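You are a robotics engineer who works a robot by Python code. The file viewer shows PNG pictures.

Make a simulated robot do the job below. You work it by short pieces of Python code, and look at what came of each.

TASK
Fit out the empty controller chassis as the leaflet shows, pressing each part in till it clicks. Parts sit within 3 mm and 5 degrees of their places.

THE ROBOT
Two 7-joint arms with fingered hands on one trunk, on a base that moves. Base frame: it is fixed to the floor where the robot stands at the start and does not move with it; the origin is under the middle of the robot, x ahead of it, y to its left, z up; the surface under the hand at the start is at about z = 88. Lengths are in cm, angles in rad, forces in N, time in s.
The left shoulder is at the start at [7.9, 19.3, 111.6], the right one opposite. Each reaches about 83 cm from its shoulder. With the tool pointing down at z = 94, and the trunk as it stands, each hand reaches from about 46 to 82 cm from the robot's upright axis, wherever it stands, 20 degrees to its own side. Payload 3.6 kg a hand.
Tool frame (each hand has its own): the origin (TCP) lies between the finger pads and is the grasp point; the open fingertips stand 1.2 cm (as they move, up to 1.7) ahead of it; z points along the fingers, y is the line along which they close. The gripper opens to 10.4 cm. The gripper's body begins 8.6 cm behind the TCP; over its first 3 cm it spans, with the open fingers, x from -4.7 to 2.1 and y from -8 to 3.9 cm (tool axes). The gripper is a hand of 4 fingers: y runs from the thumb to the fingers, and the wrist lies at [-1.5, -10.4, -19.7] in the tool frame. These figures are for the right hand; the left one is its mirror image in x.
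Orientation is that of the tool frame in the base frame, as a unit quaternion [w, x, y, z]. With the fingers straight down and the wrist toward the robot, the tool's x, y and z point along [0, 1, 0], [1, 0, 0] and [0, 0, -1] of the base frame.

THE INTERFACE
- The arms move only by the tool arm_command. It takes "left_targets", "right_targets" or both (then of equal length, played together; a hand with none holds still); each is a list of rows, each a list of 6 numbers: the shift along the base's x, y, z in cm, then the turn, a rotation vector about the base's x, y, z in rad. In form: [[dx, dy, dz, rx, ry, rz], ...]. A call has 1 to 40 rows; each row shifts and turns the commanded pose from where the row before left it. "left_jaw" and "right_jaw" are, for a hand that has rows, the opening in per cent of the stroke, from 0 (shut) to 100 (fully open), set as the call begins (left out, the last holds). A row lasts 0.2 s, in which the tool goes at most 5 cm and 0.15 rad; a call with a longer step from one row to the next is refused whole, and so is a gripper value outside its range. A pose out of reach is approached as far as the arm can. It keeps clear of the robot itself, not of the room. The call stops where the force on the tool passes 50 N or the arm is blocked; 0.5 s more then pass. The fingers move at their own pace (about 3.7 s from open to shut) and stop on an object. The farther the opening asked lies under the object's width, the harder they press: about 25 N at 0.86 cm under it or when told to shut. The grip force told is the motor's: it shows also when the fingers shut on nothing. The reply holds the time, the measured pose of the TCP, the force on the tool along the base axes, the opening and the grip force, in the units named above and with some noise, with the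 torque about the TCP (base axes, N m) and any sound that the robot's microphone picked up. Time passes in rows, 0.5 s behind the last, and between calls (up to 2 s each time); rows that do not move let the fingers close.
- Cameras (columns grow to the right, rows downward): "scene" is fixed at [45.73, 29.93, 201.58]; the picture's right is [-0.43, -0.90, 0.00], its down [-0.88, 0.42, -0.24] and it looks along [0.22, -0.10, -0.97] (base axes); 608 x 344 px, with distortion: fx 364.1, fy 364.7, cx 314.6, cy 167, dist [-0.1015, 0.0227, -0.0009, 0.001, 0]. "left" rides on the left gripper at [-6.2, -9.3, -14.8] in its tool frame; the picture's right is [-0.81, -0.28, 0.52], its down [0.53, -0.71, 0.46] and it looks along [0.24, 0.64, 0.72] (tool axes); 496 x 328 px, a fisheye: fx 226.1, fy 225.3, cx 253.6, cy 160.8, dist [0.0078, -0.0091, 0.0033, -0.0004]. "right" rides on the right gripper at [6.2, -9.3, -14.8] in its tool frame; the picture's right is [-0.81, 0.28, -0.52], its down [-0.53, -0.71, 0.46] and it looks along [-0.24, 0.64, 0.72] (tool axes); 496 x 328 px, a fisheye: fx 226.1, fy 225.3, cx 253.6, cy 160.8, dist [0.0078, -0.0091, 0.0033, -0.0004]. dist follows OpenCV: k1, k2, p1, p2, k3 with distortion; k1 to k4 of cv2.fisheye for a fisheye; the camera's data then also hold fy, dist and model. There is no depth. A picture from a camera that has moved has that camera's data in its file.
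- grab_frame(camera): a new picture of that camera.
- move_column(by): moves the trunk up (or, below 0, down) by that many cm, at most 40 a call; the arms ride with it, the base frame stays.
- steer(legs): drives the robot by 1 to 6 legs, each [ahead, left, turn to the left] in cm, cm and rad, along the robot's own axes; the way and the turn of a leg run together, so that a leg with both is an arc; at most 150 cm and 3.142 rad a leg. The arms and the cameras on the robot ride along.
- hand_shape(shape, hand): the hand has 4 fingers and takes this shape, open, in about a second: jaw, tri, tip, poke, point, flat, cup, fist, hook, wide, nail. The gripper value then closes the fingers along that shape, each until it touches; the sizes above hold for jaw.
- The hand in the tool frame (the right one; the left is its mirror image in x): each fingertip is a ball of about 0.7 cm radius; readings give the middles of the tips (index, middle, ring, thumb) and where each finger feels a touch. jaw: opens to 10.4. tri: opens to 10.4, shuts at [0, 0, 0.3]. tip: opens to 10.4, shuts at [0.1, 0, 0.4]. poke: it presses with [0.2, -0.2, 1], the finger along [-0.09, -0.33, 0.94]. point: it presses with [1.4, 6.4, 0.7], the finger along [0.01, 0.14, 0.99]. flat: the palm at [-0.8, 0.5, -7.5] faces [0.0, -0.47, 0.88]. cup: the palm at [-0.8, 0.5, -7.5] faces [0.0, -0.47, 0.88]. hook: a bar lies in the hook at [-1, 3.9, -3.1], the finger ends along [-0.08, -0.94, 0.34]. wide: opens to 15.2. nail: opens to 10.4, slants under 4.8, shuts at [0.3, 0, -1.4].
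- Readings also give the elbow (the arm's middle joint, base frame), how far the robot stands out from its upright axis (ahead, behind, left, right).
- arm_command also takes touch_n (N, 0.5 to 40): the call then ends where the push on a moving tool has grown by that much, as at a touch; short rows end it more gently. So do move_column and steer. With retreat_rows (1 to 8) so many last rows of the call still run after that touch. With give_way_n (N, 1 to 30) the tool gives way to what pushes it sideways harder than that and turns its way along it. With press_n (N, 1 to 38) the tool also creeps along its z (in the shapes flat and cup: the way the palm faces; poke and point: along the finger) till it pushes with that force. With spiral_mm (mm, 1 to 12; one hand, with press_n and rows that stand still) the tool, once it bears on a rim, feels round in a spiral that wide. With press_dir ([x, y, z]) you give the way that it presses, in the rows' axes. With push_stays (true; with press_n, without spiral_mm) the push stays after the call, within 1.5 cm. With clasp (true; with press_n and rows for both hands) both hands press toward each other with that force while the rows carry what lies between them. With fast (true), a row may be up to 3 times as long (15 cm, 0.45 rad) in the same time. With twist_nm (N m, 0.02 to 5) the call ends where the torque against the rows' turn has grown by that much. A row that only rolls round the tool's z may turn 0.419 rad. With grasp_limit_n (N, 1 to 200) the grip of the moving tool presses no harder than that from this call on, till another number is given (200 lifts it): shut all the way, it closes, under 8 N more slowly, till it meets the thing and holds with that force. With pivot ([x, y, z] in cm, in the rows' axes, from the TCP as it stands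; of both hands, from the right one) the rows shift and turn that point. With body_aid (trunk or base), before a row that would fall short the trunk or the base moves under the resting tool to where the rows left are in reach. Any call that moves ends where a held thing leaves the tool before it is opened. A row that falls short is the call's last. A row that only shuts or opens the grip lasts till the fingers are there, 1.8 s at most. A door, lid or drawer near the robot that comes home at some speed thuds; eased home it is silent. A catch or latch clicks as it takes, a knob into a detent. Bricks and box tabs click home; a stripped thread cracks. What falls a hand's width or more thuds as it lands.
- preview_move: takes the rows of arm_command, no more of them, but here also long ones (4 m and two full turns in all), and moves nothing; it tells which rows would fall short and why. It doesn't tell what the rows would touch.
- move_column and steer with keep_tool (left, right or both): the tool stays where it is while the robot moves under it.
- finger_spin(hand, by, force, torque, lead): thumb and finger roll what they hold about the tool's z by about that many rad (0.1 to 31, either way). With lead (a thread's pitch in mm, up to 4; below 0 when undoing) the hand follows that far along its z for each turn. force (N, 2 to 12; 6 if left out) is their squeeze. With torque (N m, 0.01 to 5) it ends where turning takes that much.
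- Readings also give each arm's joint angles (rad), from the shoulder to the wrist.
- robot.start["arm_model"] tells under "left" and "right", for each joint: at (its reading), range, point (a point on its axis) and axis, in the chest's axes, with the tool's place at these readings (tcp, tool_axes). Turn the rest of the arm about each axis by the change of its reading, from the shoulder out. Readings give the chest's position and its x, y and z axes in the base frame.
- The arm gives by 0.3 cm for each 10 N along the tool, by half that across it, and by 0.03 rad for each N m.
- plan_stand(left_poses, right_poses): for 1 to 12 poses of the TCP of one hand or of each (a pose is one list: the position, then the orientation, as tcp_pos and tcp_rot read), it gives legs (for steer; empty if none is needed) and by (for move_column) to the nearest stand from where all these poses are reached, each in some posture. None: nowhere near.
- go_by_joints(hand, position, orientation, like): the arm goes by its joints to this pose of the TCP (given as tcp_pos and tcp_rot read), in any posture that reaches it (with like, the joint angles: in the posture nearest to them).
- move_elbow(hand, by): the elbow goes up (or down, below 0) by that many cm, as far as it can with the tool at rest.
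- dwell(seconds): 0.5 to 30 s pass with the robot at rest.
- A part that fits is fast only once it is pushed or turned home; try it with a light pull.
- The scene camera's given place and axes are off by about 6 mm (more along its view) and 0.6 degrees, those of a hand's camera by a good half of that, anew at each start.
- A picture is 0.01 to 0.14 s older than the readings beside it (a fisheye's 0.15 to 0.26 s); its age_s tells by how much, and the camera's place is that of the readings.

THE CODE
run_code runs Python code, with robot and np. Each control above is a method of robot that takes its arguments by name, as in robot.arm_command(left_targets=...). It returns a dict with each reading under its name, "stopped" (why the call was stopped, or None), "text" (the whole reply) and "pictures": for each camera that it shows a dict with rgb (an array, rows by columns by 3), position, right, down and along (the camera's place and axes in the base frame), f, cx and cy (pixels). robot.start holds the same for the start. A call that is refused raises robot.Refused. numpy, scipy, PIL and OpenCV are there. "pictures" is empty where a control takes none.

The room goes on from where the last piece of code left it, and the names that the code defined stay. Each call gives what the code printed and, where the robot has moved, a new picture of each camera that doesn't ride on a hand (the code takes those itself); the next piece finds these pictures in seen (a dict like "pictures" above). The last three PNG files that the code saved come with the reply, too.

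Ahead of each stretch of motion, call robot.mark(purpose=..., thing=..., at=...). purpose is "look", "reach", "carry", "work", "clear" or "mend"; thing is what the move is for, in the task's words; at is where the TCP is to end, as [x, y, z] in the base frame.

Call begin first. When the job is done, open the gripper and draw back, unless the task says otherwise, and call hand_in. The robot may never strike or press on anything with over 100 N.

Request:
begin()

```text
The code runs in /workdir/runs/start0.
time_s: 0.0
left_tcp_pos: [54.5, 20.51, 116.56]
left_tcp_rot: [0.0, 0.707, 0.708, 0.0]
left_force: [-0.5, 1.3, 1.5]
left_torque: [-0.01, 0.03, 0.01]
left_opening: 10.35
left_gripper_force: 0.0
left_shape: jaw
left_fingertips: [[-0.58, 5.77, 0.33], [1.04, 5.95, 0.41], [2.77, 5.94, -0.03], [-0.01, -5.91, 0.2]]
left_joint angles: [2.143, 0.686, -0.719, 1.712, 1.115, -2.011, 0.716]
left_elbow: [33.33, 37.6, 114.38]
right_tcp_pos: [45.02, -16.53, 118.66]
right_tcp_rot: [0.0, 0.707, 0.707, 0.0]
right_force: [0.1, 0.5, -0.3]
right_torque: [0.04, 0.01, 0.01]
right_opening: 10.38
right_gripper_force: 0.0
right_shape: jaw
right_fingertips: [[0.63, 5.79, 0.3], [-1.08, 5.95, 0.36], [-2.8, 5.92, 0.04], [-0.02, -5.91, 0.25]]
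right_joint angles: [2.409, 0.792, -0.932, 1.983, -1.665, 2.011, -2.056]
right_elbow: [29.88, -39.88, 120.08]
trunk travel left (down, up): [-34.8, 18.8]
robot x, y, heading: [0.17, 0.02, 0.006]
stands out: [62.0, 27.4, 45.4, 47.4]
chest position: [6.3, -0.04, 112.73]
chest axes: [[0.8507, 0.0, -0.5256], [0.0, 1.0, 0.0], [0.5256, 0.0, 0.8507]]
at 0 s; pictures: scene
```

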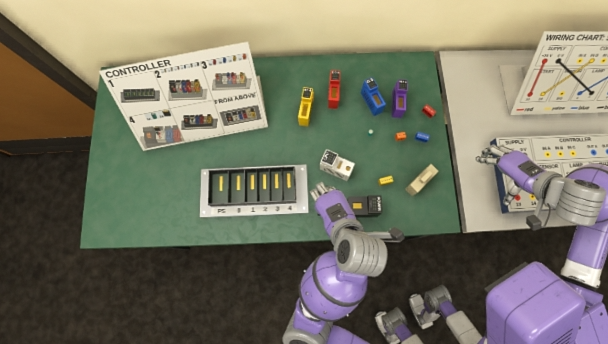

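```python
from PIL import Image
import cv2
print(robot.start.keys())
P={}
for c in ['scene','left','right']:
    r=robot.grab_frame(camera=c)
    p=r['pictures'][c]
    P[c]=p
    print(c,{k:v for k,v in p.items() if k!='rgb'})
    im=Image.fromarray(p['rgb']); im=im.resize((im.width*3,im.height*3),Image.LANCZOS); im.save(f'{c}.png')
print(robot.start['arm_model'])
```

```text
dict_keys(['stopped', 'text', 'time_s', 'left_tcp_pos', 'left_tcp_rot', 'left_force', 'left_torque', 'left_opening', 'left_gripper_force', 'left_shape', 'left_fingertips', 'left_joint angles', 'left_elbow', 'right_tcp_pos', 'right_tcp_rot', 'right_force', 'right_torque', 'right_opening', 'right_gripper_force', 'right_shape', 'right_fingertips', 'right_joint angles', 'right_elbow', 'trunk travel left (down, up)', 'robot x, y, heading', 'stands out', 'chest position', 'chest axes', 'pictures', 'arm_model'])
scene {'position': array([ 45.73,  29.93, 201.58]), 'right': array([-0.4299, -0.9029,  0.    ]), 'down': array([-0.8756,  0.4169, -0.2438]), 'along': array([ 0.2201, -0.1048, -0.9698]), 'f': 364.1, 'cx': 314.6, 'cy': 167.0, 'fy': 364.7, 'dist': array([-0.1015,  0.0227, -0.0009,  0.001 ,  0.    ]), 'model': 'radial', 'age_s': 0.078}
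left {'position': array([ 45.15,  14.41, 131.26]), 'right': array([-0.275 , -0.8106, -0.517 ]), 'down': array([-0.714 ,  0.5323, -0.4548]), 'along': array([ 0.6439,  0.2441, -0.7251]), 'f': 226.1, 'cx': 253.6, 'cy': 160.8, 'fy': 225.3, 'dist': array([ 0.0078, -0.0091,  0.0033, -0.0004]), 'model': 'fisheye', 'age_s': 0.189}
right {'position': array([ 35.77, -10.27, 133.45]), 'right': array([ 0.2757, -0.8107,  0.5165]), 'down': array([-0.7129, -0.5329, -0.4558]), 'along': array([ 0.6448, -0.2426, -0.7248]), 'f': 226.1, 'cx': 253.6, 'cy': 160.8, 'fy': 225.3, 'dist': array([ 0.0078, -0.0091,  0.0033, -0.0004]), 'model': 'fisheye', 'age_s': 0.21}
{'left': {'at': [2.14361, 0.68557, -0.71908, 1.71182, 1.11561, -2.0101, 0.71558], 'range': [[-1.15192, 2.96706], [-0.40143, 2.56563], [-2.56563, 2.56563], [0.03491, 2.51327], [-2.86234, 2.86234], [-2.00713, 2.00713], [-3.00197, 3.00197]], 'point': [[2.0, 12.46, 0.0], [2.0, 19.26, 0.0], [8.09, 25.19, 3.93], [22.13, 37.53, 15.59], [22.61, 33.67, 24.45], [19.71, 22.05, 39.93], [24.84, 22.05, 37.94]], 'axis': [[0.0, -1.0, 0.0], [-0.5421, 0.0, 0.8403], [-0.6505, -0.6331, -0.4196], [0.7574, -0.5824, -0.2953], [0.1482, 0.5938, -0.7908], [-0.2382, -0.7547, -0.6113], [-0.9318, 0.0, 0.3631]], 'slides': [False, False, False, False, False, False, False], 'tcp': [38.96, 20.55, 28.64], 'tool_axes': [[0.0, 1.0, 0.0], [0.8507, 0.0, 0.5256], [0.5256, 0.0, -0.8507]]}, 'right': {'at': [2.40873, 0.79325, -0.93148, 1.982, -1.66487, 2.00992, -2.05547], 'range': [[-1.15192, 2.96706], [-0.40143, 2.56563], [-2.56563, 2.56563], [0.03491, 2.51327], [-2.86234, 2.86234], [-2.00713, 2.00713], [-3.00197, 3.00197]], 'point': [[2.0, -12.46, 0.0], [2.0, -19.26, 0.0], [6.39, -25.93, 4.88], [16.47, -39.85, 18.67], [15.41, -33.72, 26.07], [10.64, -18.04, 36.78], [15.77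, -18.03, 34.79]], 'axis': [[0.0, -1.0, 0.0], [0.7432, 0.0, -0.669], [0.4694, -0.7126, 0.5214], [-0.8809, -0.4185, 0.221], [-0.2433, 0.8009, 0.5471], [-0.3215, 0.4656, -0.8245], [0.9317, 0.0002, -0.3631]], 'slides': [False, False, False, False, False, False, False], 'tcp': [29.9, -16.53, 25.49], 'tool_axes': [[-0.0003, 1.0, -0.0002], [0.8507, 0.0004, 0.5256], [0.5256, 0.0, -0.8507]]}}
at 0 s; pictures: scene.png, left.png, right.png
```

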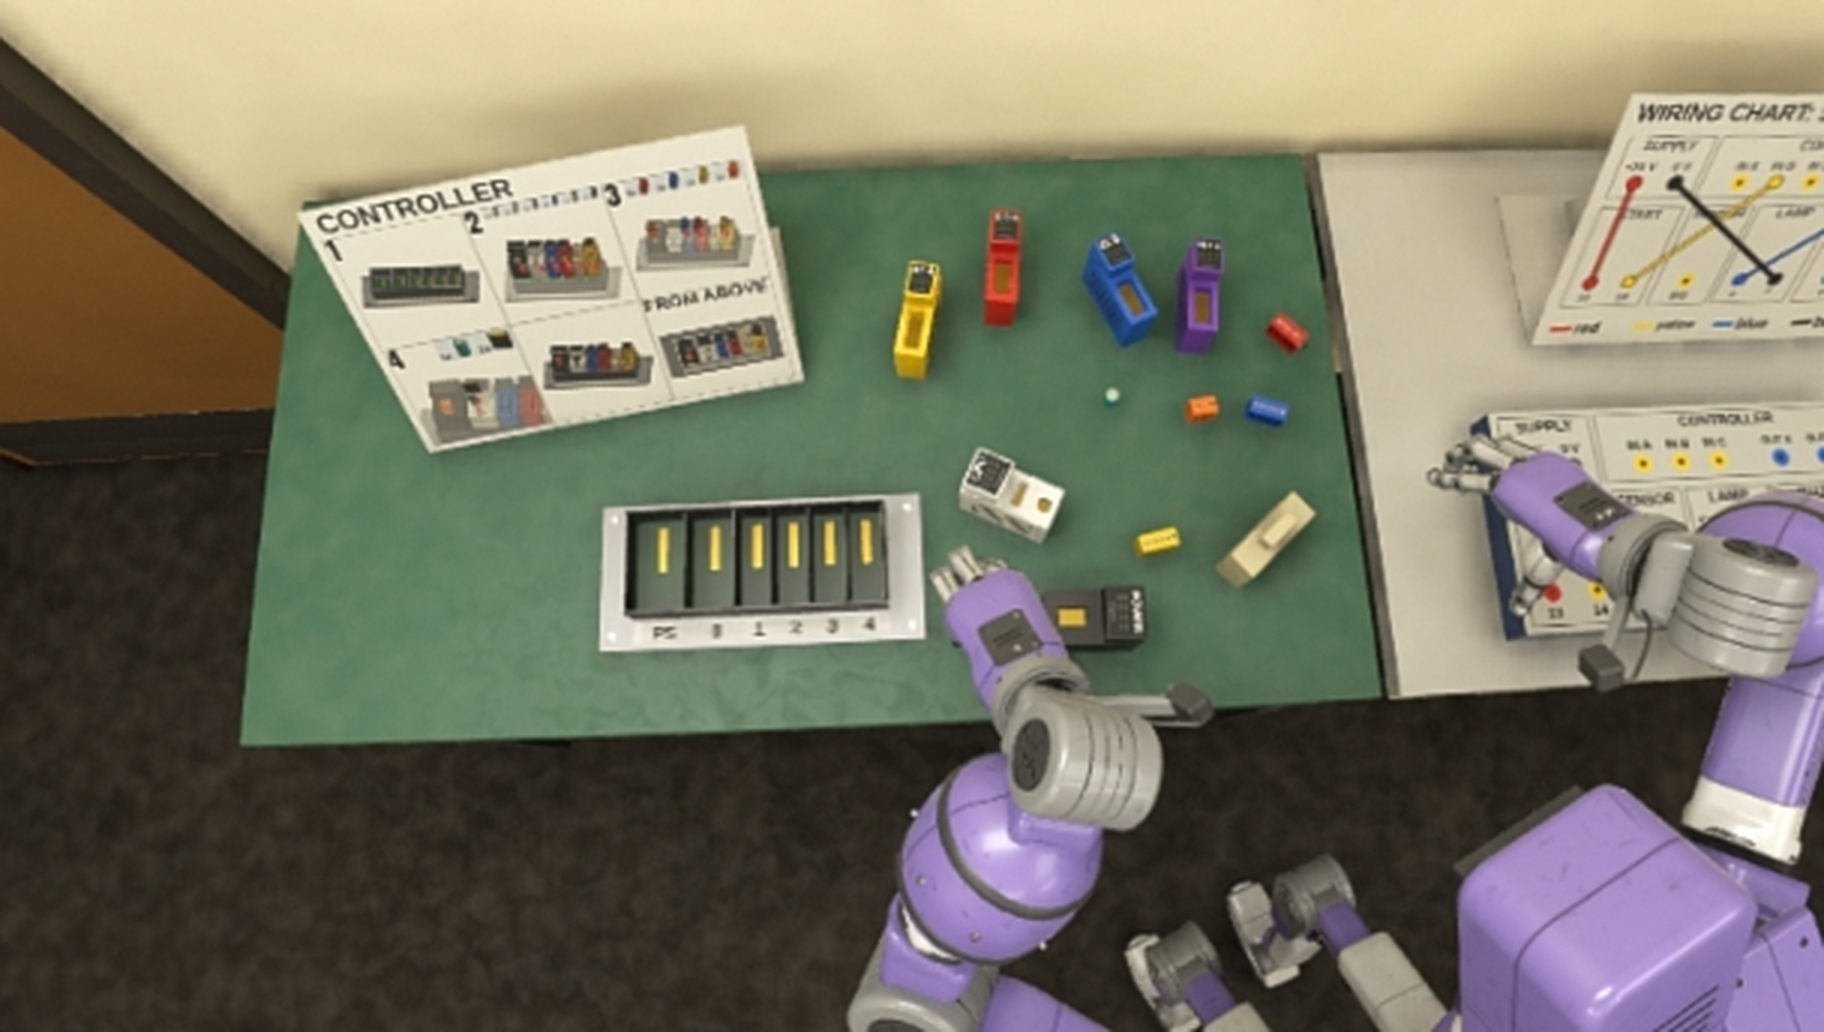

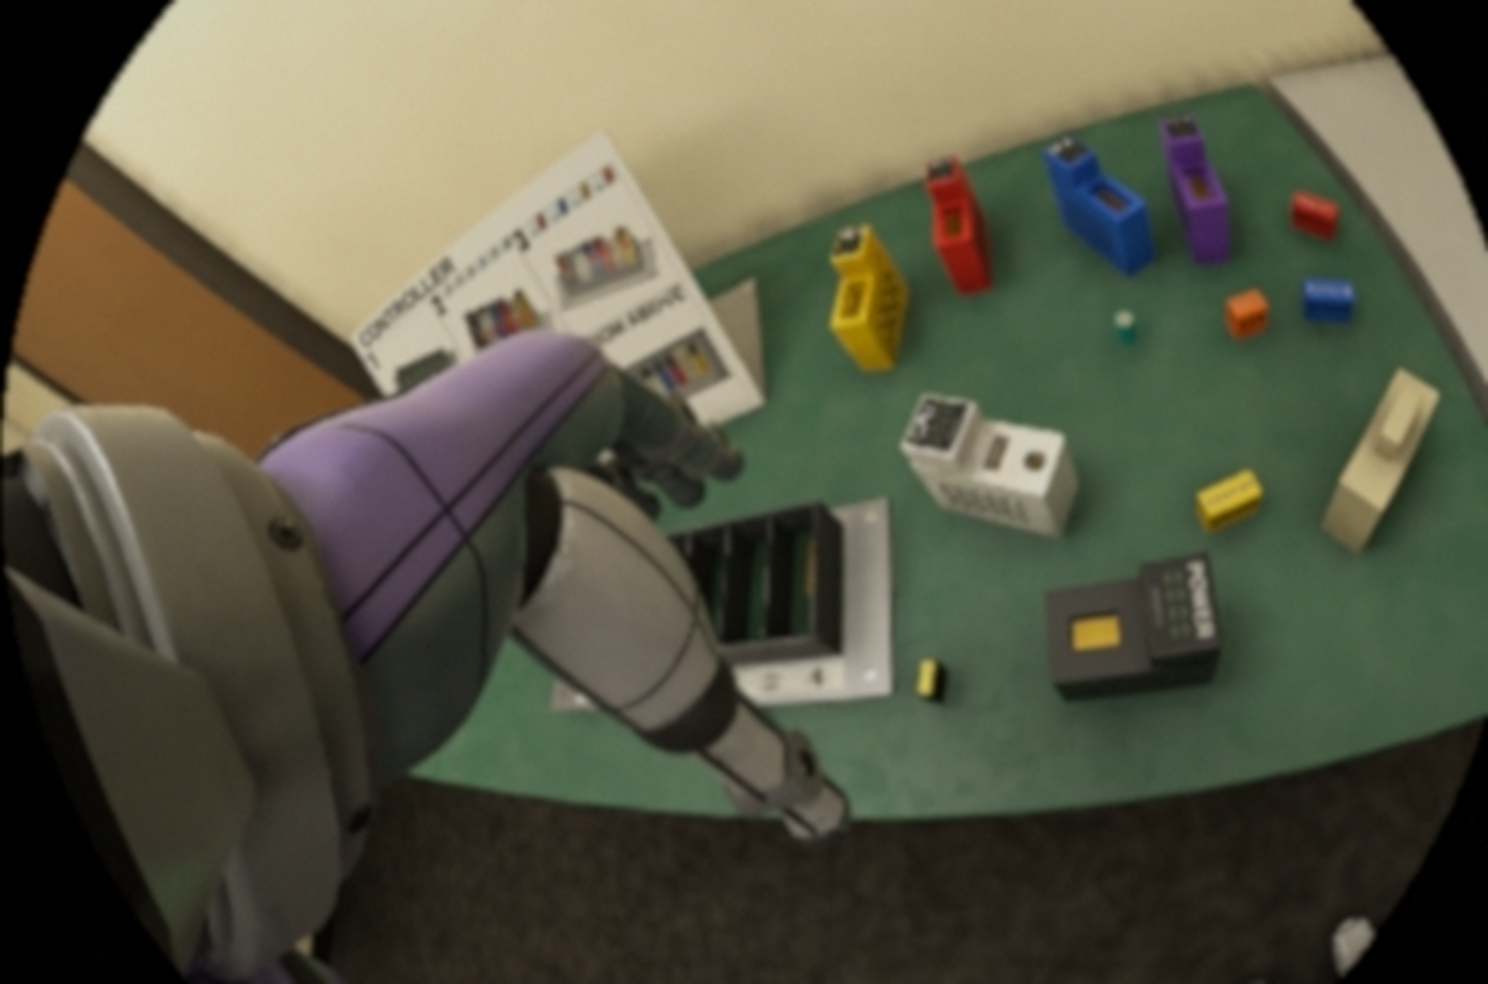

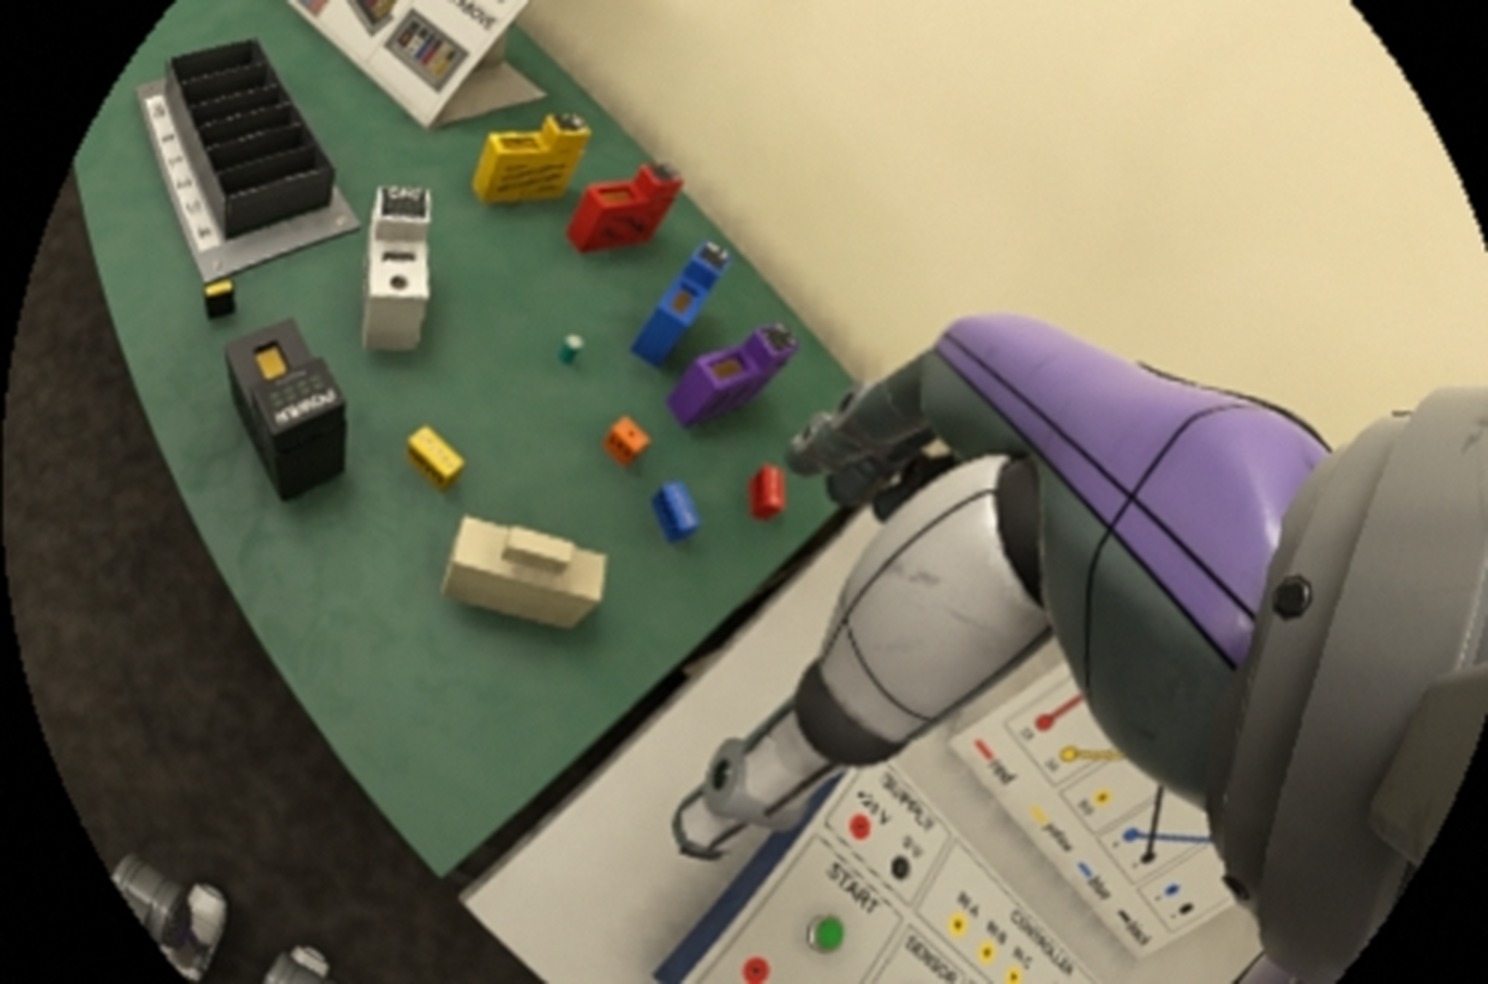

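```python
from scipy.spatial.transform import Rotation as Rot
def Rcam(p):
    M=np.array([p['right'],p['down'],p['along']],float)
    u,s,vt=np.linalg.svd(M); return u@vt
def Kof(p): return np.array([[p['f'],0,p['cx']],[0,p['fy'],p['cy']],[0,0,1.]])
def proj(p,X):
    X=np.atleast_2d(np.array(X,float)); Xc=(X-p['position'])@Rcam(p).T
    if p['model']=='fisheye':
        r=np.hypot(Xc[:,0],Xc[:,1])+1e-12; th=np.arctan2(r,Xc[:,2]); k=p['dist']
        td=th*(1+k[0]*th**2+k[1]*th**4+k[2]*th**6+k[3]*th**8)
        return np.c_[p['f']*td*Xc[:,0]/r+p['cx'],p['fy']*td*Xc[:,1]/r+p['cy']]
    x=Xc[:,0]/Xc[:,2]; y=Xc[:,1]/Xc[:,2]; k1,k2,p1,p2,k3=p['dist']; r2=x*x+y*y
    d=1+k1*r2+k2*r2**2+k3*r2**3
    xd=x*d+2*p1*x*y+p2*(r2+2*x*x); yd=y*d+p1*(r2+2*y*y)+2*p2*x*y
    return np.c_[p['f']*xd+p['cx'],p['fy']*yd+p['cy']]
def ray(p,uv):
    uv=np.atleast_2d(np.array(uv,float))
    if p['model']=='fisheye':
        x=(uv[:,0]-p['cx'])/p['f']; y=(uv[:,1]-p['cy'])/p['fy']; td=np.hypot(x,y)+1e-12; th=td.copy(); k=p['dist']
        for _ in range(10): th=td/(1+k[0]*th**2+k[1]*th**4+k[2]*th**6+k[3]*th**8)
        d=np.c_[np.sin(th)*x/td,np.sin(th)*y/td,np.cos(th)]
    else:
        n=cv2.undistortPoints(uv.reshape(-1,1,2),Kof(p),np.array(p['dist'])).reshape(-1,2)
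        d=np.c_[n,np.ones(len(n))]; d/=np.linalg.norm(d,axis=1)[:,None]
    return d@Rcam(p)
def onz(p,uv,z):
    d=ray(p,uv); t=(z-p['position'][2])/d[:,2]
    return (p['position']+d*t[:,None]).squeeze()
def tri(obs):
    A=np.zeros((3,3));b=np.zeros(3)
    for p,uv in obs:
        d=ray(p,uv)[0]; M=np.eye(3)-np.outer(d,d); A+=M; b+=M@p['position']
    X=np.linalg.solve(A,b)
    return X,[np.round(proj(p,X)[0]-uv,1) for p,uv in obs]
def avg(c,n=8):
    ps=[robot.grab_frame(camera=c)['pictures'][c] for _ in range(n)]
    p=dict(ps[-1]); p['rgb']=np.mean([q['rgb'].astype(np.float32) for q in ps],0)
    for k in ['position','right','down','along']: p[k]=np.mean([q[k] for q in ps],0)
    return p
def crop(p,x0,y0,x1,y1,s=6,name=None,gamma=1.0,sharp=0):
    a=np.array(p['rgb'],np.float32)
    if sharp: a=a+sharp*(a-cv2.GaussianBlur(a,(0,0),1.2))
    a=a[y0:y1,x0:x1]
    a=cv2.resize(a,None,fx=s,fy=s,interpolation=cv2.INTER_CUBIC)
    a=(np.clip(a/255,0,1)**gamma*255).astype(np.uint8)
    if name: Image.fromarray(a).save(name)
    return a
np.set_printoptions(precision=2,suppress=True,linewidth=150)
import time
t=time.time()
S0=avg('scene',12);L0=avg('left',8);R0=avg('right',8)
print(time.time()-t, robot.grab_frame(camera='scene')['time_s'])
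crop(S0,90,35,280,160,9,'a.png',sharp=0.8)
crop(S0,190,60,460,230,6,'b.png',sharp=0.5)
```

```text
Traceback (most recent call last):
  File "code2", line 53, in <module>
    print(time.time()-t, robot.grab_frame(camera='scene')['time_s'])
                         ~~~~~~~~~~~~~~~~~~~~~~~~~~~~~~~~^^^^^^^^^^
KeyError: 'time_s'
at 0 s; pictures: none, as the robot has not moved
```

```python
crop(S0,90,35,280,160,9,'a.png',sharp=0.8)
crop(S0,190,60,460,230,6,'b.png',sharp=0.5)
crop(L0,105,35,265,150,9,'c.png',sharp=1.0)
print(robot.grab_frame(camera='scene').keys())
```

```text
dict_keys(['stopped', 'text', 'taken', 'pictures'])
at 0 s; pictures: a.png, b.png, c.png
```

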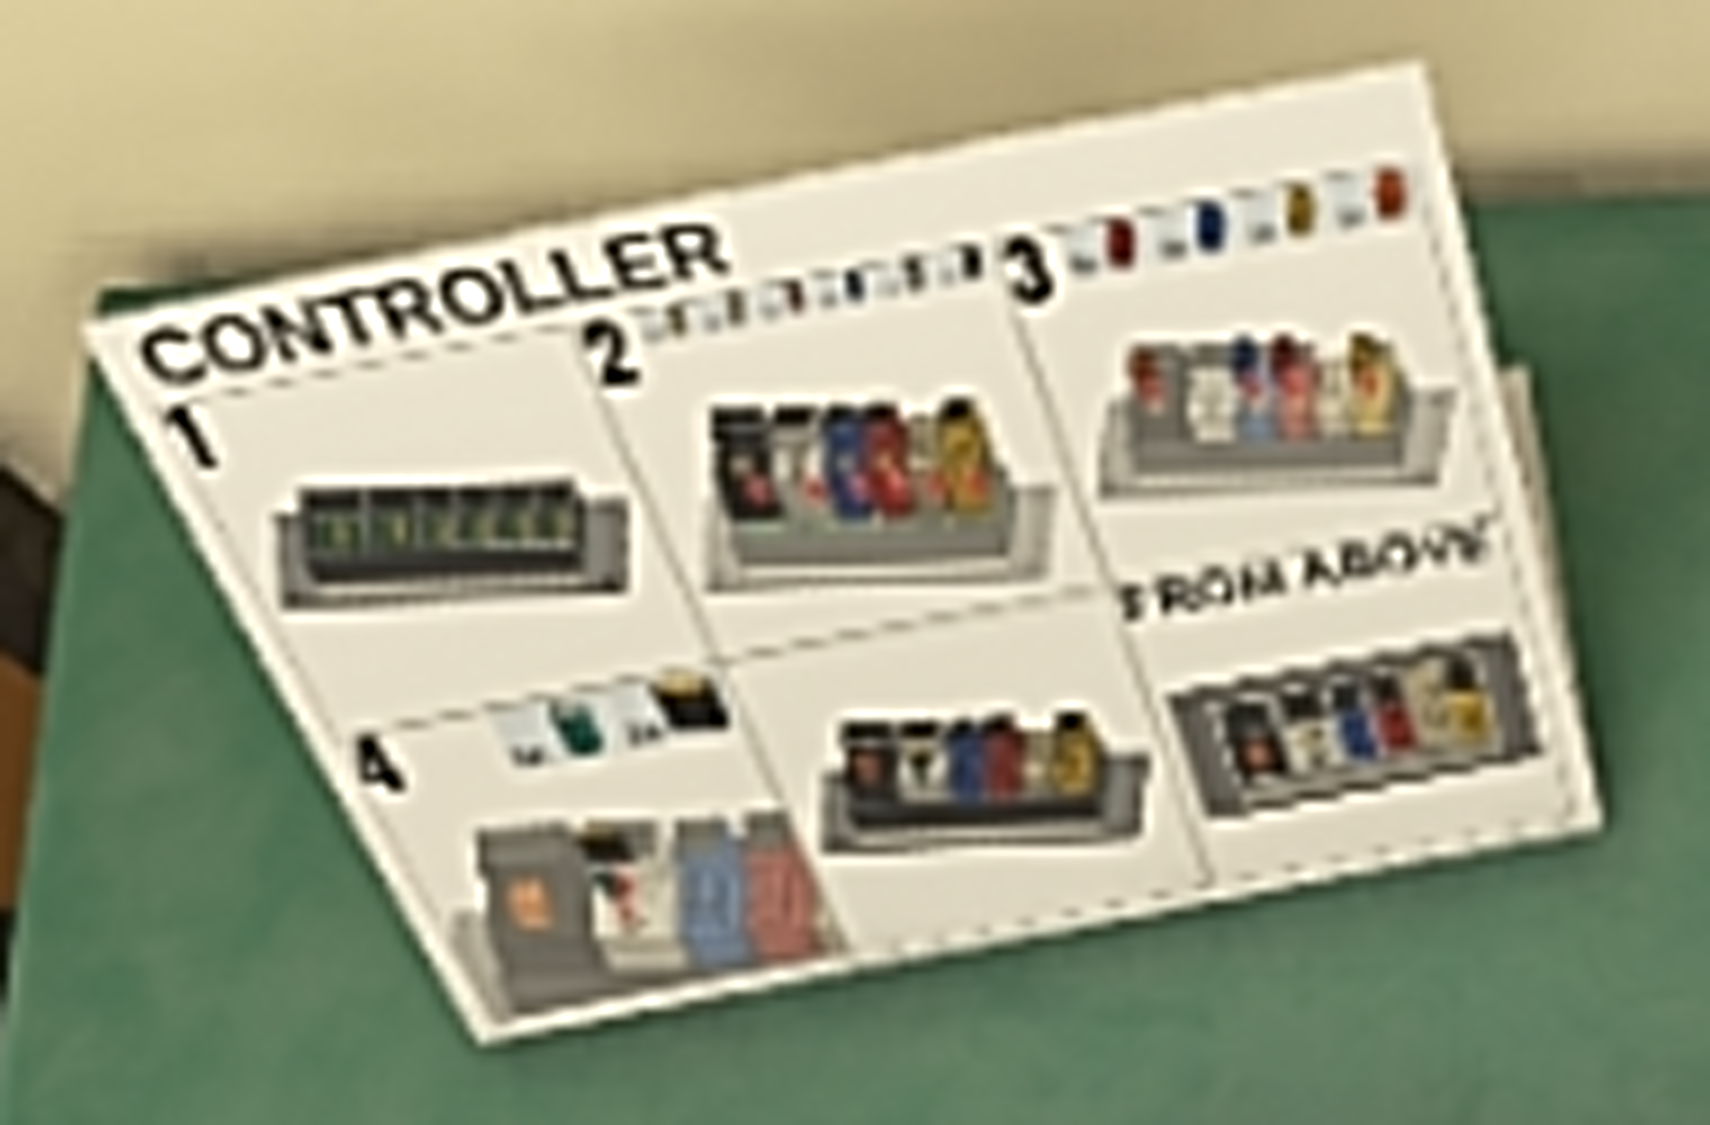

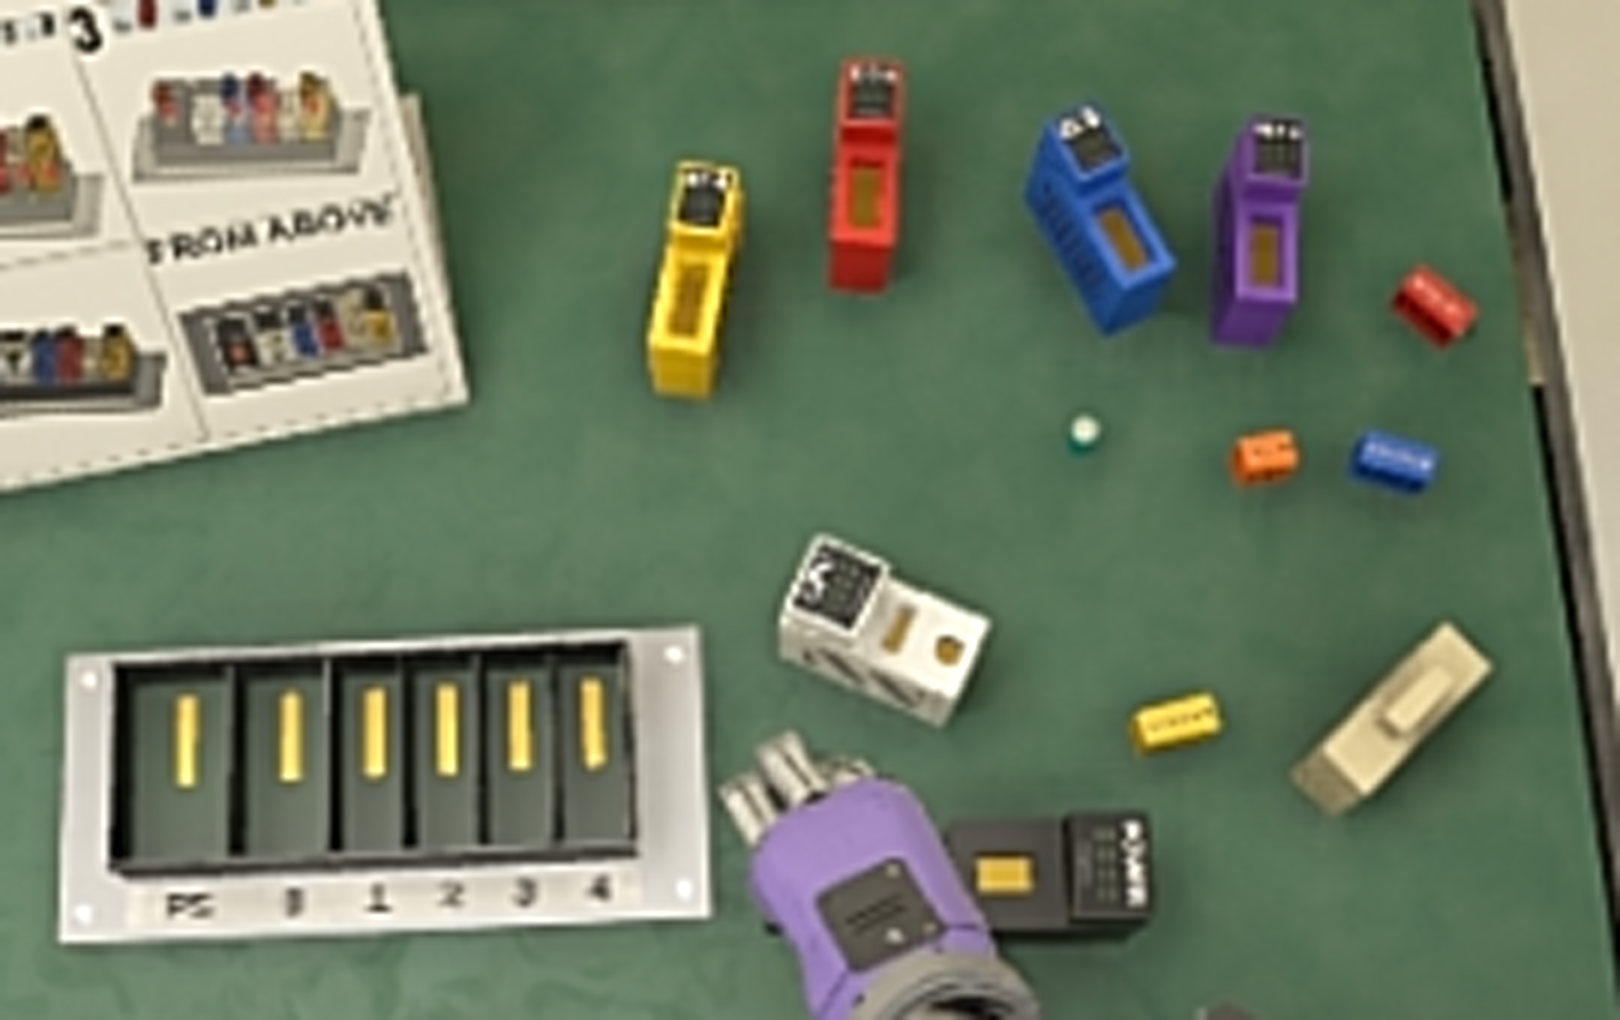

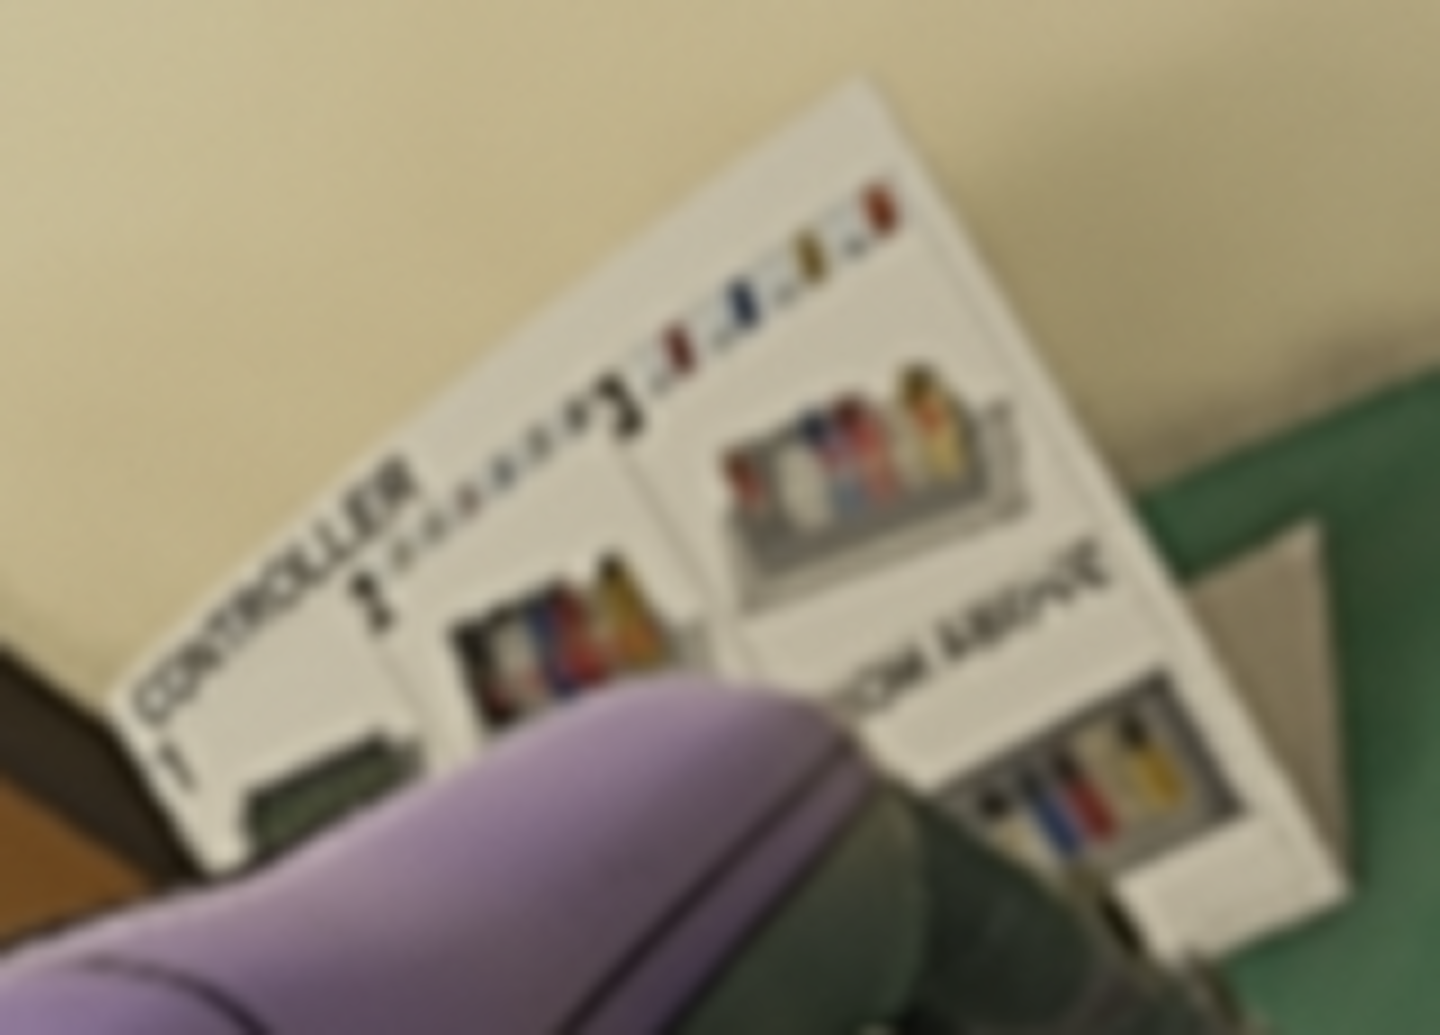

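```python
def c2p(x0,y0,s,u,v): return np.array([x0+(u+0.5)/s-0.5,y0+(v+0.5)/s-0.5])
sb=lambda u,v:c2p(190,60,6,u,v)
f3=lambda u,v:c2p(0,0,3,u,v)
for n,uv in dict(plFL=sb(60,942),plFR=sb(712,918),plBR=sb(699,625),plBL=sb(67,655),tFL=f3(241,744),tFR=f3(1381,697),tBR=f3(1302,153),tBL=f3(303,200),lfL=f3(431,452),lfR=f3(803,380)).items():
    print(n,onz(S0,uv,88))
print('plFR',tri([(S0,sb(712,918)),(L0,f3(891,693)),(R0,f3(207,279))]))
print('plBR',tri([(S0,sb(699,625)),(L0,f3(886,498)),(R0,f3(359,227))]))
print('tBR',tri([(S0,f3(1302,153)),(L0,f3(1253,85)),(R0,f3(852,386))]))
print('tFR',tri([(S0,f3(1381,697)),(R0,f3(443,877))]))
print('batt top',tri([(S0,sb(1085,429)),(L0,f3(1125,319)),(R0,f3(574,342))]))
print('cpu hole',tri([(S0,sb(949,649)),(L0,f3(1036,460)),(R0,f3(399,282))]))
print('yel head',tri([(S0,sb(704,196)),(L0,f3(850,240)),(R0,f3(569,122))]))
print('red head',tri([(S0,sb(871,93)),(L0,f3(942,168)),(R0,f3(664,173))]))
print('blue head',tri([(S0,sb(1088,140)),(L0,f3(1068,150)),(R0,f3(713,257))]))
print('cpu head',tri([(S0,sb(837,585)),(L0,f3(940,424)),(R0,f3(404,200))]))
print('ps head',tri([(S0,sb(1112,865)),(L0,f3(1181,606)),(R0,f3(303,397))]))
print('filler top',tri([(S0,sb(1422,697)),(L0,f3(1406,412)),(R0,f3(539,543))]))
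print('card top',tri([(L0,f3(928,677)),(R0,f3(219,288))]))
print('yplug',tri([(S0,sb(1181,716)),(L0,f3(1229,493)),(R0,f3(437,451))]))
print('oplug',tri([(S0,sb(1268,452)),(L0,f3(1246,304)),(R0,f3(629,434))]))
print('bplug',tri([(S0,sb(1399,456)),(L0,f3(1330,290)),(R0,f3(680,504))]))
print('rplug',tri([(S0,sb(1439,298)),(L0,f3(1316,205)),(R0,f3(773,488))]))
print('leaf TR',tri([(S0,f3(743,126)),(L0,f3(601,132))]))
print('leaf TL',tri([(S0,f3(298,213)),(L0,f3(351,340))]))
crop(L0,210,110,430,250,7,'a.png',sharp=1.0,gamma=0.7)
crop(R0,35,0,215,170,8,'b.png',sharp=0.7,gamma=0.7)
```

```text
plFL [72.56 57.29 88.  ]
plFR [59.12 25.75 88.  ]
plBR [73.66 19.67 88.  ]
plBL [86.87 51.3  88.  ]
tFL [79.74 96.73 88.  ]
tFR [ 32.97 -14.45  88.  ]
tBR [ 91.84 -39.12  88.  ]
tBL [138.68  71.56  88.  ]
lfL [101.2   66.77  88.  ]
lfR [90.8  25.85 88.  ]
plFR (array([60.16, 25.31, 89.14]), [array([-0.2, -4.1]), array([1.3, 1.6]), array([-3.5,  0.8])])
plBR (array([74.15, 19.45, 88.99]), [array([-0.1, -2.4]), array([1.9, 0.4]), array([-2.6, -0.3])])
tBR (array([ 87.74, -31.15,  94.74]), [array([-7.7,  7.5]), array([-3. , -5.4]), array([7.6, 4.9])])
tFR (array([ 33.79, -15.31,  86.64]), [array([-0.6, -3.2]), array([-3.4,  3.5])])
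batt top (array([74.65, -3.62, 90.92]), [array([-0.5, -2.4]), array([ 2.9, -0.8]), array([-3.7, -0. ])])
cpu hole (array([66.25,  9.22, 95.16]), [array([-0.5, -2.9]), array([3., 0.]), array([-3.9,  0. ])])
yel head (array([92.45, 10.3 , 97.72]), [array([ 0.1, -1.6]), array([ 1.2, -1.3]), array([-2.9,  0.2])])
red head (array([94.24, -0.31, 97.48]), [array([ 0.2, -1.8]), array([ 1.6, -1.2]), array([-3.2, -0. ])])
blue head (array([87.04, -9.26, 97.38]), [array([-0.5, -1.8]), array([ 2.8, -1.3]), array([-3.3, -0.3])])
cpu head (array([70.87, 13.17, 97.78]), [array([ 0.1, -2.6]), array([ 1.6, -0.7]), array([-3.9,  0.5])])
ps head (array([53.3 ,  7.3 , 96.47]), [array([-1.5, -4. ]), array([4.3, 0.6]), array([-5. ,  1.2])])
filler top (array([ 53.81, -10.3 ,  97.12]), [array([-1.4, -3.3]), array([3.9, 0.3]), array([-4.2,  1.3])])
card top (array([60.21, 22.46, 90.06]), [array([-0.1, -1. ]), array([-0.7,  0.5])])
yplug (array([58.82, -0.64, 90.89]), [array([-1.5, -3. ]), array([4.1, 0. ]), array([-3.8,  0.5])])
oplug (array([ 69.35, -11.73,  91.19]), [array([-1. , -2.6]), array([ 3.7, -0.7]), array([-3.8,  0.1])])
bplug (array([ 66.09, -17.98,  91.28]), [array([-1.2, -2.5]), array([ 3.4, -0.9]), array([-3.7,  0.5])])
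rplug (array([ 73.05, -24.71,  91.07]), [array([-1. , -2.2]), array([ 3.1, -1. ]), array([-3.4,  0.2])])
leaf TR (array([105.56,  22.15, 114.16]), [array([-0.6,  0.5]), array([ 0.5, -0.6])])
leaf TL (array([116.75,  62.87, 113.59]), [array([ 0.3, -0.5]), array([-0.2,  0.4])])
at 0 s; pictures: a.png, b.png
```

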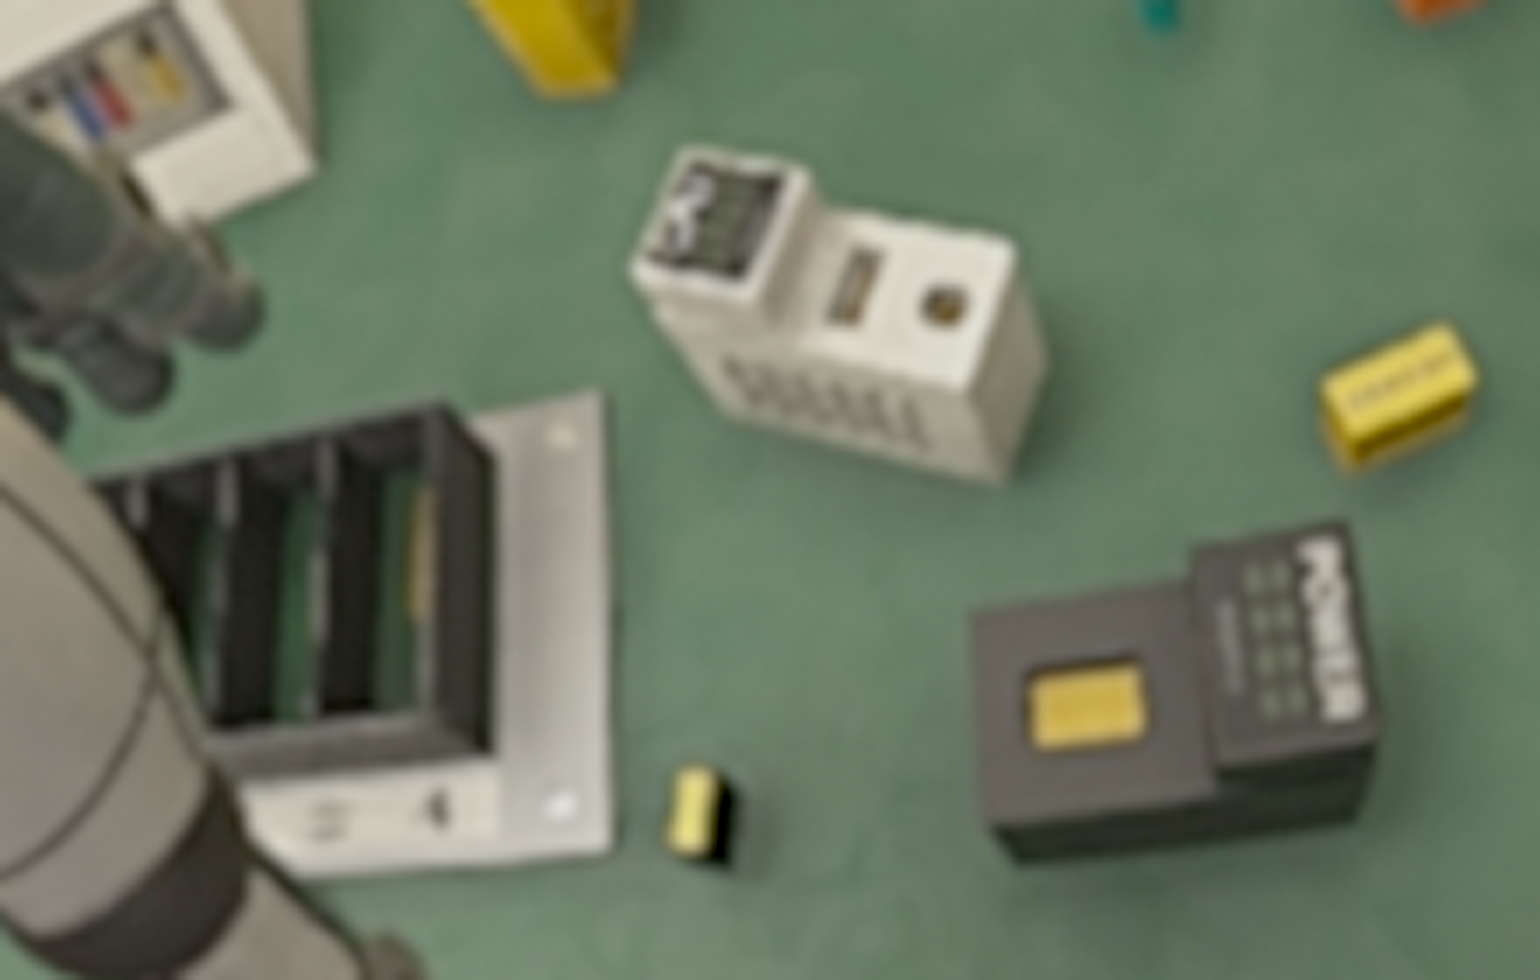

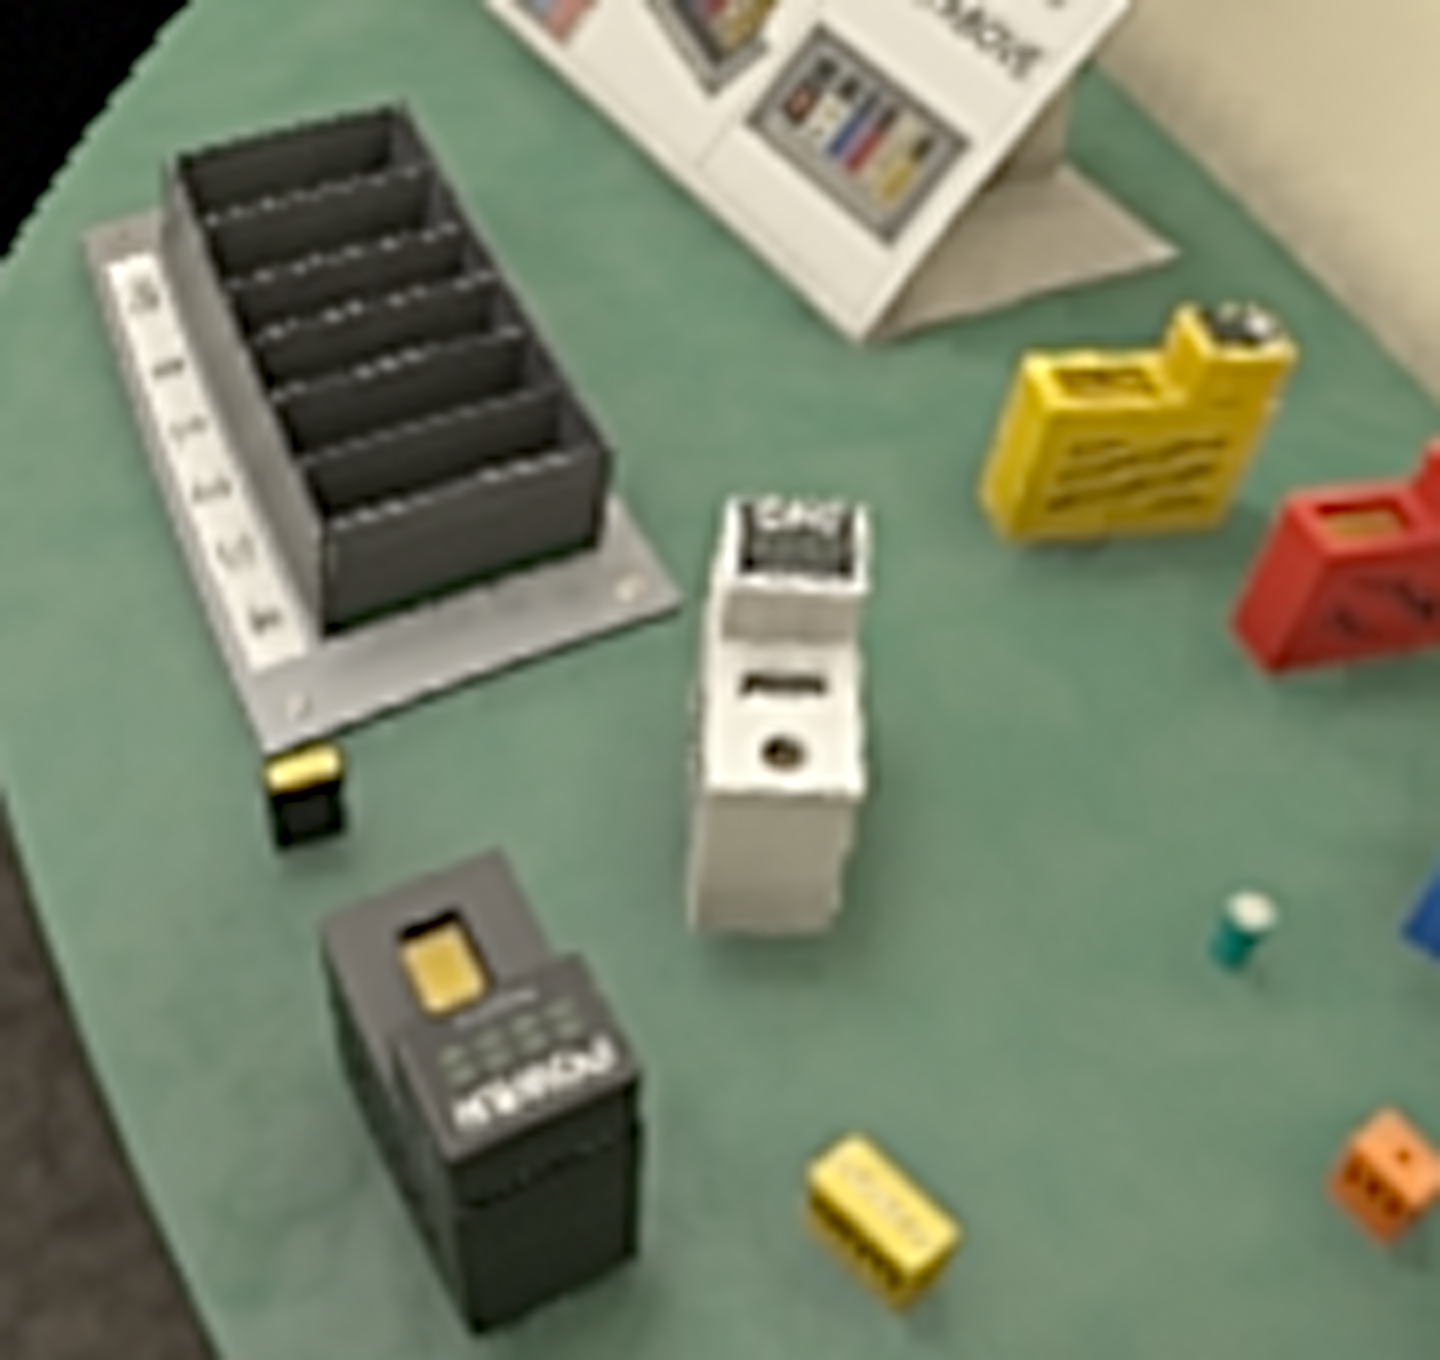

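```python
TH=-0.398
A_=np.array([np.cos(TH),np.sin(TH),0]);B_=np.array([-np.sin(TH),np.cos(TH),0]);Z_=np.array([0,0,1.])
def T2B(a,b,z): return a*A_+b*B_+z*Z_
def B2T(X): X=np.array(X,float); return np.stack([X@A_,X@B_,X[...,2]],-1)
R_DOWN=np.array([[0,1,0],[1,0,0],[0,0,-1.]]).T
def Rz(t): return Rot.from_rotvec([0,0,t]).as_matrix()
def Rtool(yawdeg): return Rz(TH+np.radians(yawdeg))@R_DOWN
def q_of(R): q=Rot.from_matrix(R).as_quat(); return [float(q[3]),float(q[0]),float(q[1]),float(q[2])]
def R_of(q): return Rot.from_quat([q[1],q[2],q[3],q[0]]).as_matrix()
def pose(a,b,z,yaw): return [float(v) for v in T2B(a,b,z)]+q_of(Rtool(yaw))
print('feet',onz(S0,f3(1170,960),10),onz(S0,f3(1290,900),10), 'head',onz(S0,f3(1520,830),140),onz(S0,f3(1520,830),150))
def ang(p,u1,u2,z):
    d=B2T(onz(p,u2,z))-B2T(onz(p,u1,z)); return round(np.degrees(np.arctan2(d[1],d[0])),1),round(np.hypot(d[0],d[1]),2),(B2T(onz(p,u2,z))+B2T(onz(p,u1,z)))/2
print('filler',ang(S0,sb(1340,779),sb(1470,645),95),ang(S0,sb(1448,623),sb(1493,666),95))
print('slotrow',ang(S0,sb(110,860),sb(638,843),93),ang(S0,sb(110,860),sb(112,662),93))
print('yplug',ang(S0,sb(1140,723),sb(1220,708),90.7))
print('oplug',ang(S0,sb(1238,456),sb(1297,447),90.7))
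print('bplug',ang(S0,sb(1437,462),sb(1361,447),90.7))
print('rplug',ang(S0,sb(1464,321),sb(1413,277),90.7))
tasks=dict(ps=(46.3,30.5,94,-90),cpu=(58,36,94,62),blue=(81,23.5,94,25),red=(83.5,36,94,0),yel=(78,45.5,94,-8),fil=(53.6,11.4,94,-45),psslot=(53.5,73.5,101,0),s4=(53.5,53,95,0),
 rplug=(76.9,5.5,90.5,-40),pl_ps=(51.5,73.5,97,90),pl4=(51.5,53,97,90),card=(46.8,44,90,90))
print(robot.plan_stand(right_poses=[pose(*v) for v in tasks.values()]))
```

```text
feet [ 1.94  9.17 10.  ] [  1.43 -13.67  10.  ] head [ 28.82   2.38 140.  ] [ 31.57   6.85 150.  ]
filler (np.float64(-48.8), np.float64(9.92), array([52.32, 11.27, 95.  ])) (np.float64(-138.9), np.float64(3.12), array([55.61,  7.51, 95.  ]))
slotrow (np.float64(-90.6), np.float64(26.74), array([47.98, 63.52, 93.  ])) (np.float64(0.7), np.float64(10.3), array([53.26, 76.95, 93.  ]))
yplug (np.float64(-82.1), np.float64(4.31), array([53.55, 21.83, 90.7 ]))
oplug (np.float64(-83.5), np.float64(3.28), array([67.79, 15.7 , 90.7 ]))
bplug (np.float64(75.9), np.float64(4.19), array([67.31,  8.54, 90.7 ]))
rplug (np.float64(43.0), np.float64(3.7), array([76.23,  5.2 , 90.7 ]))
{'stopped': None, 'text': 'legs: [[22.5, 30.0, 0.0], [0.0, 0.0, 0.262]]\nby: -20.0', 'legs': [[22.5, 30.0, 0.0], [0.0, 0.0, 0.262]], 'by': -20.0, 'pictures': {}}
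at 0 s; pictures: scene
```

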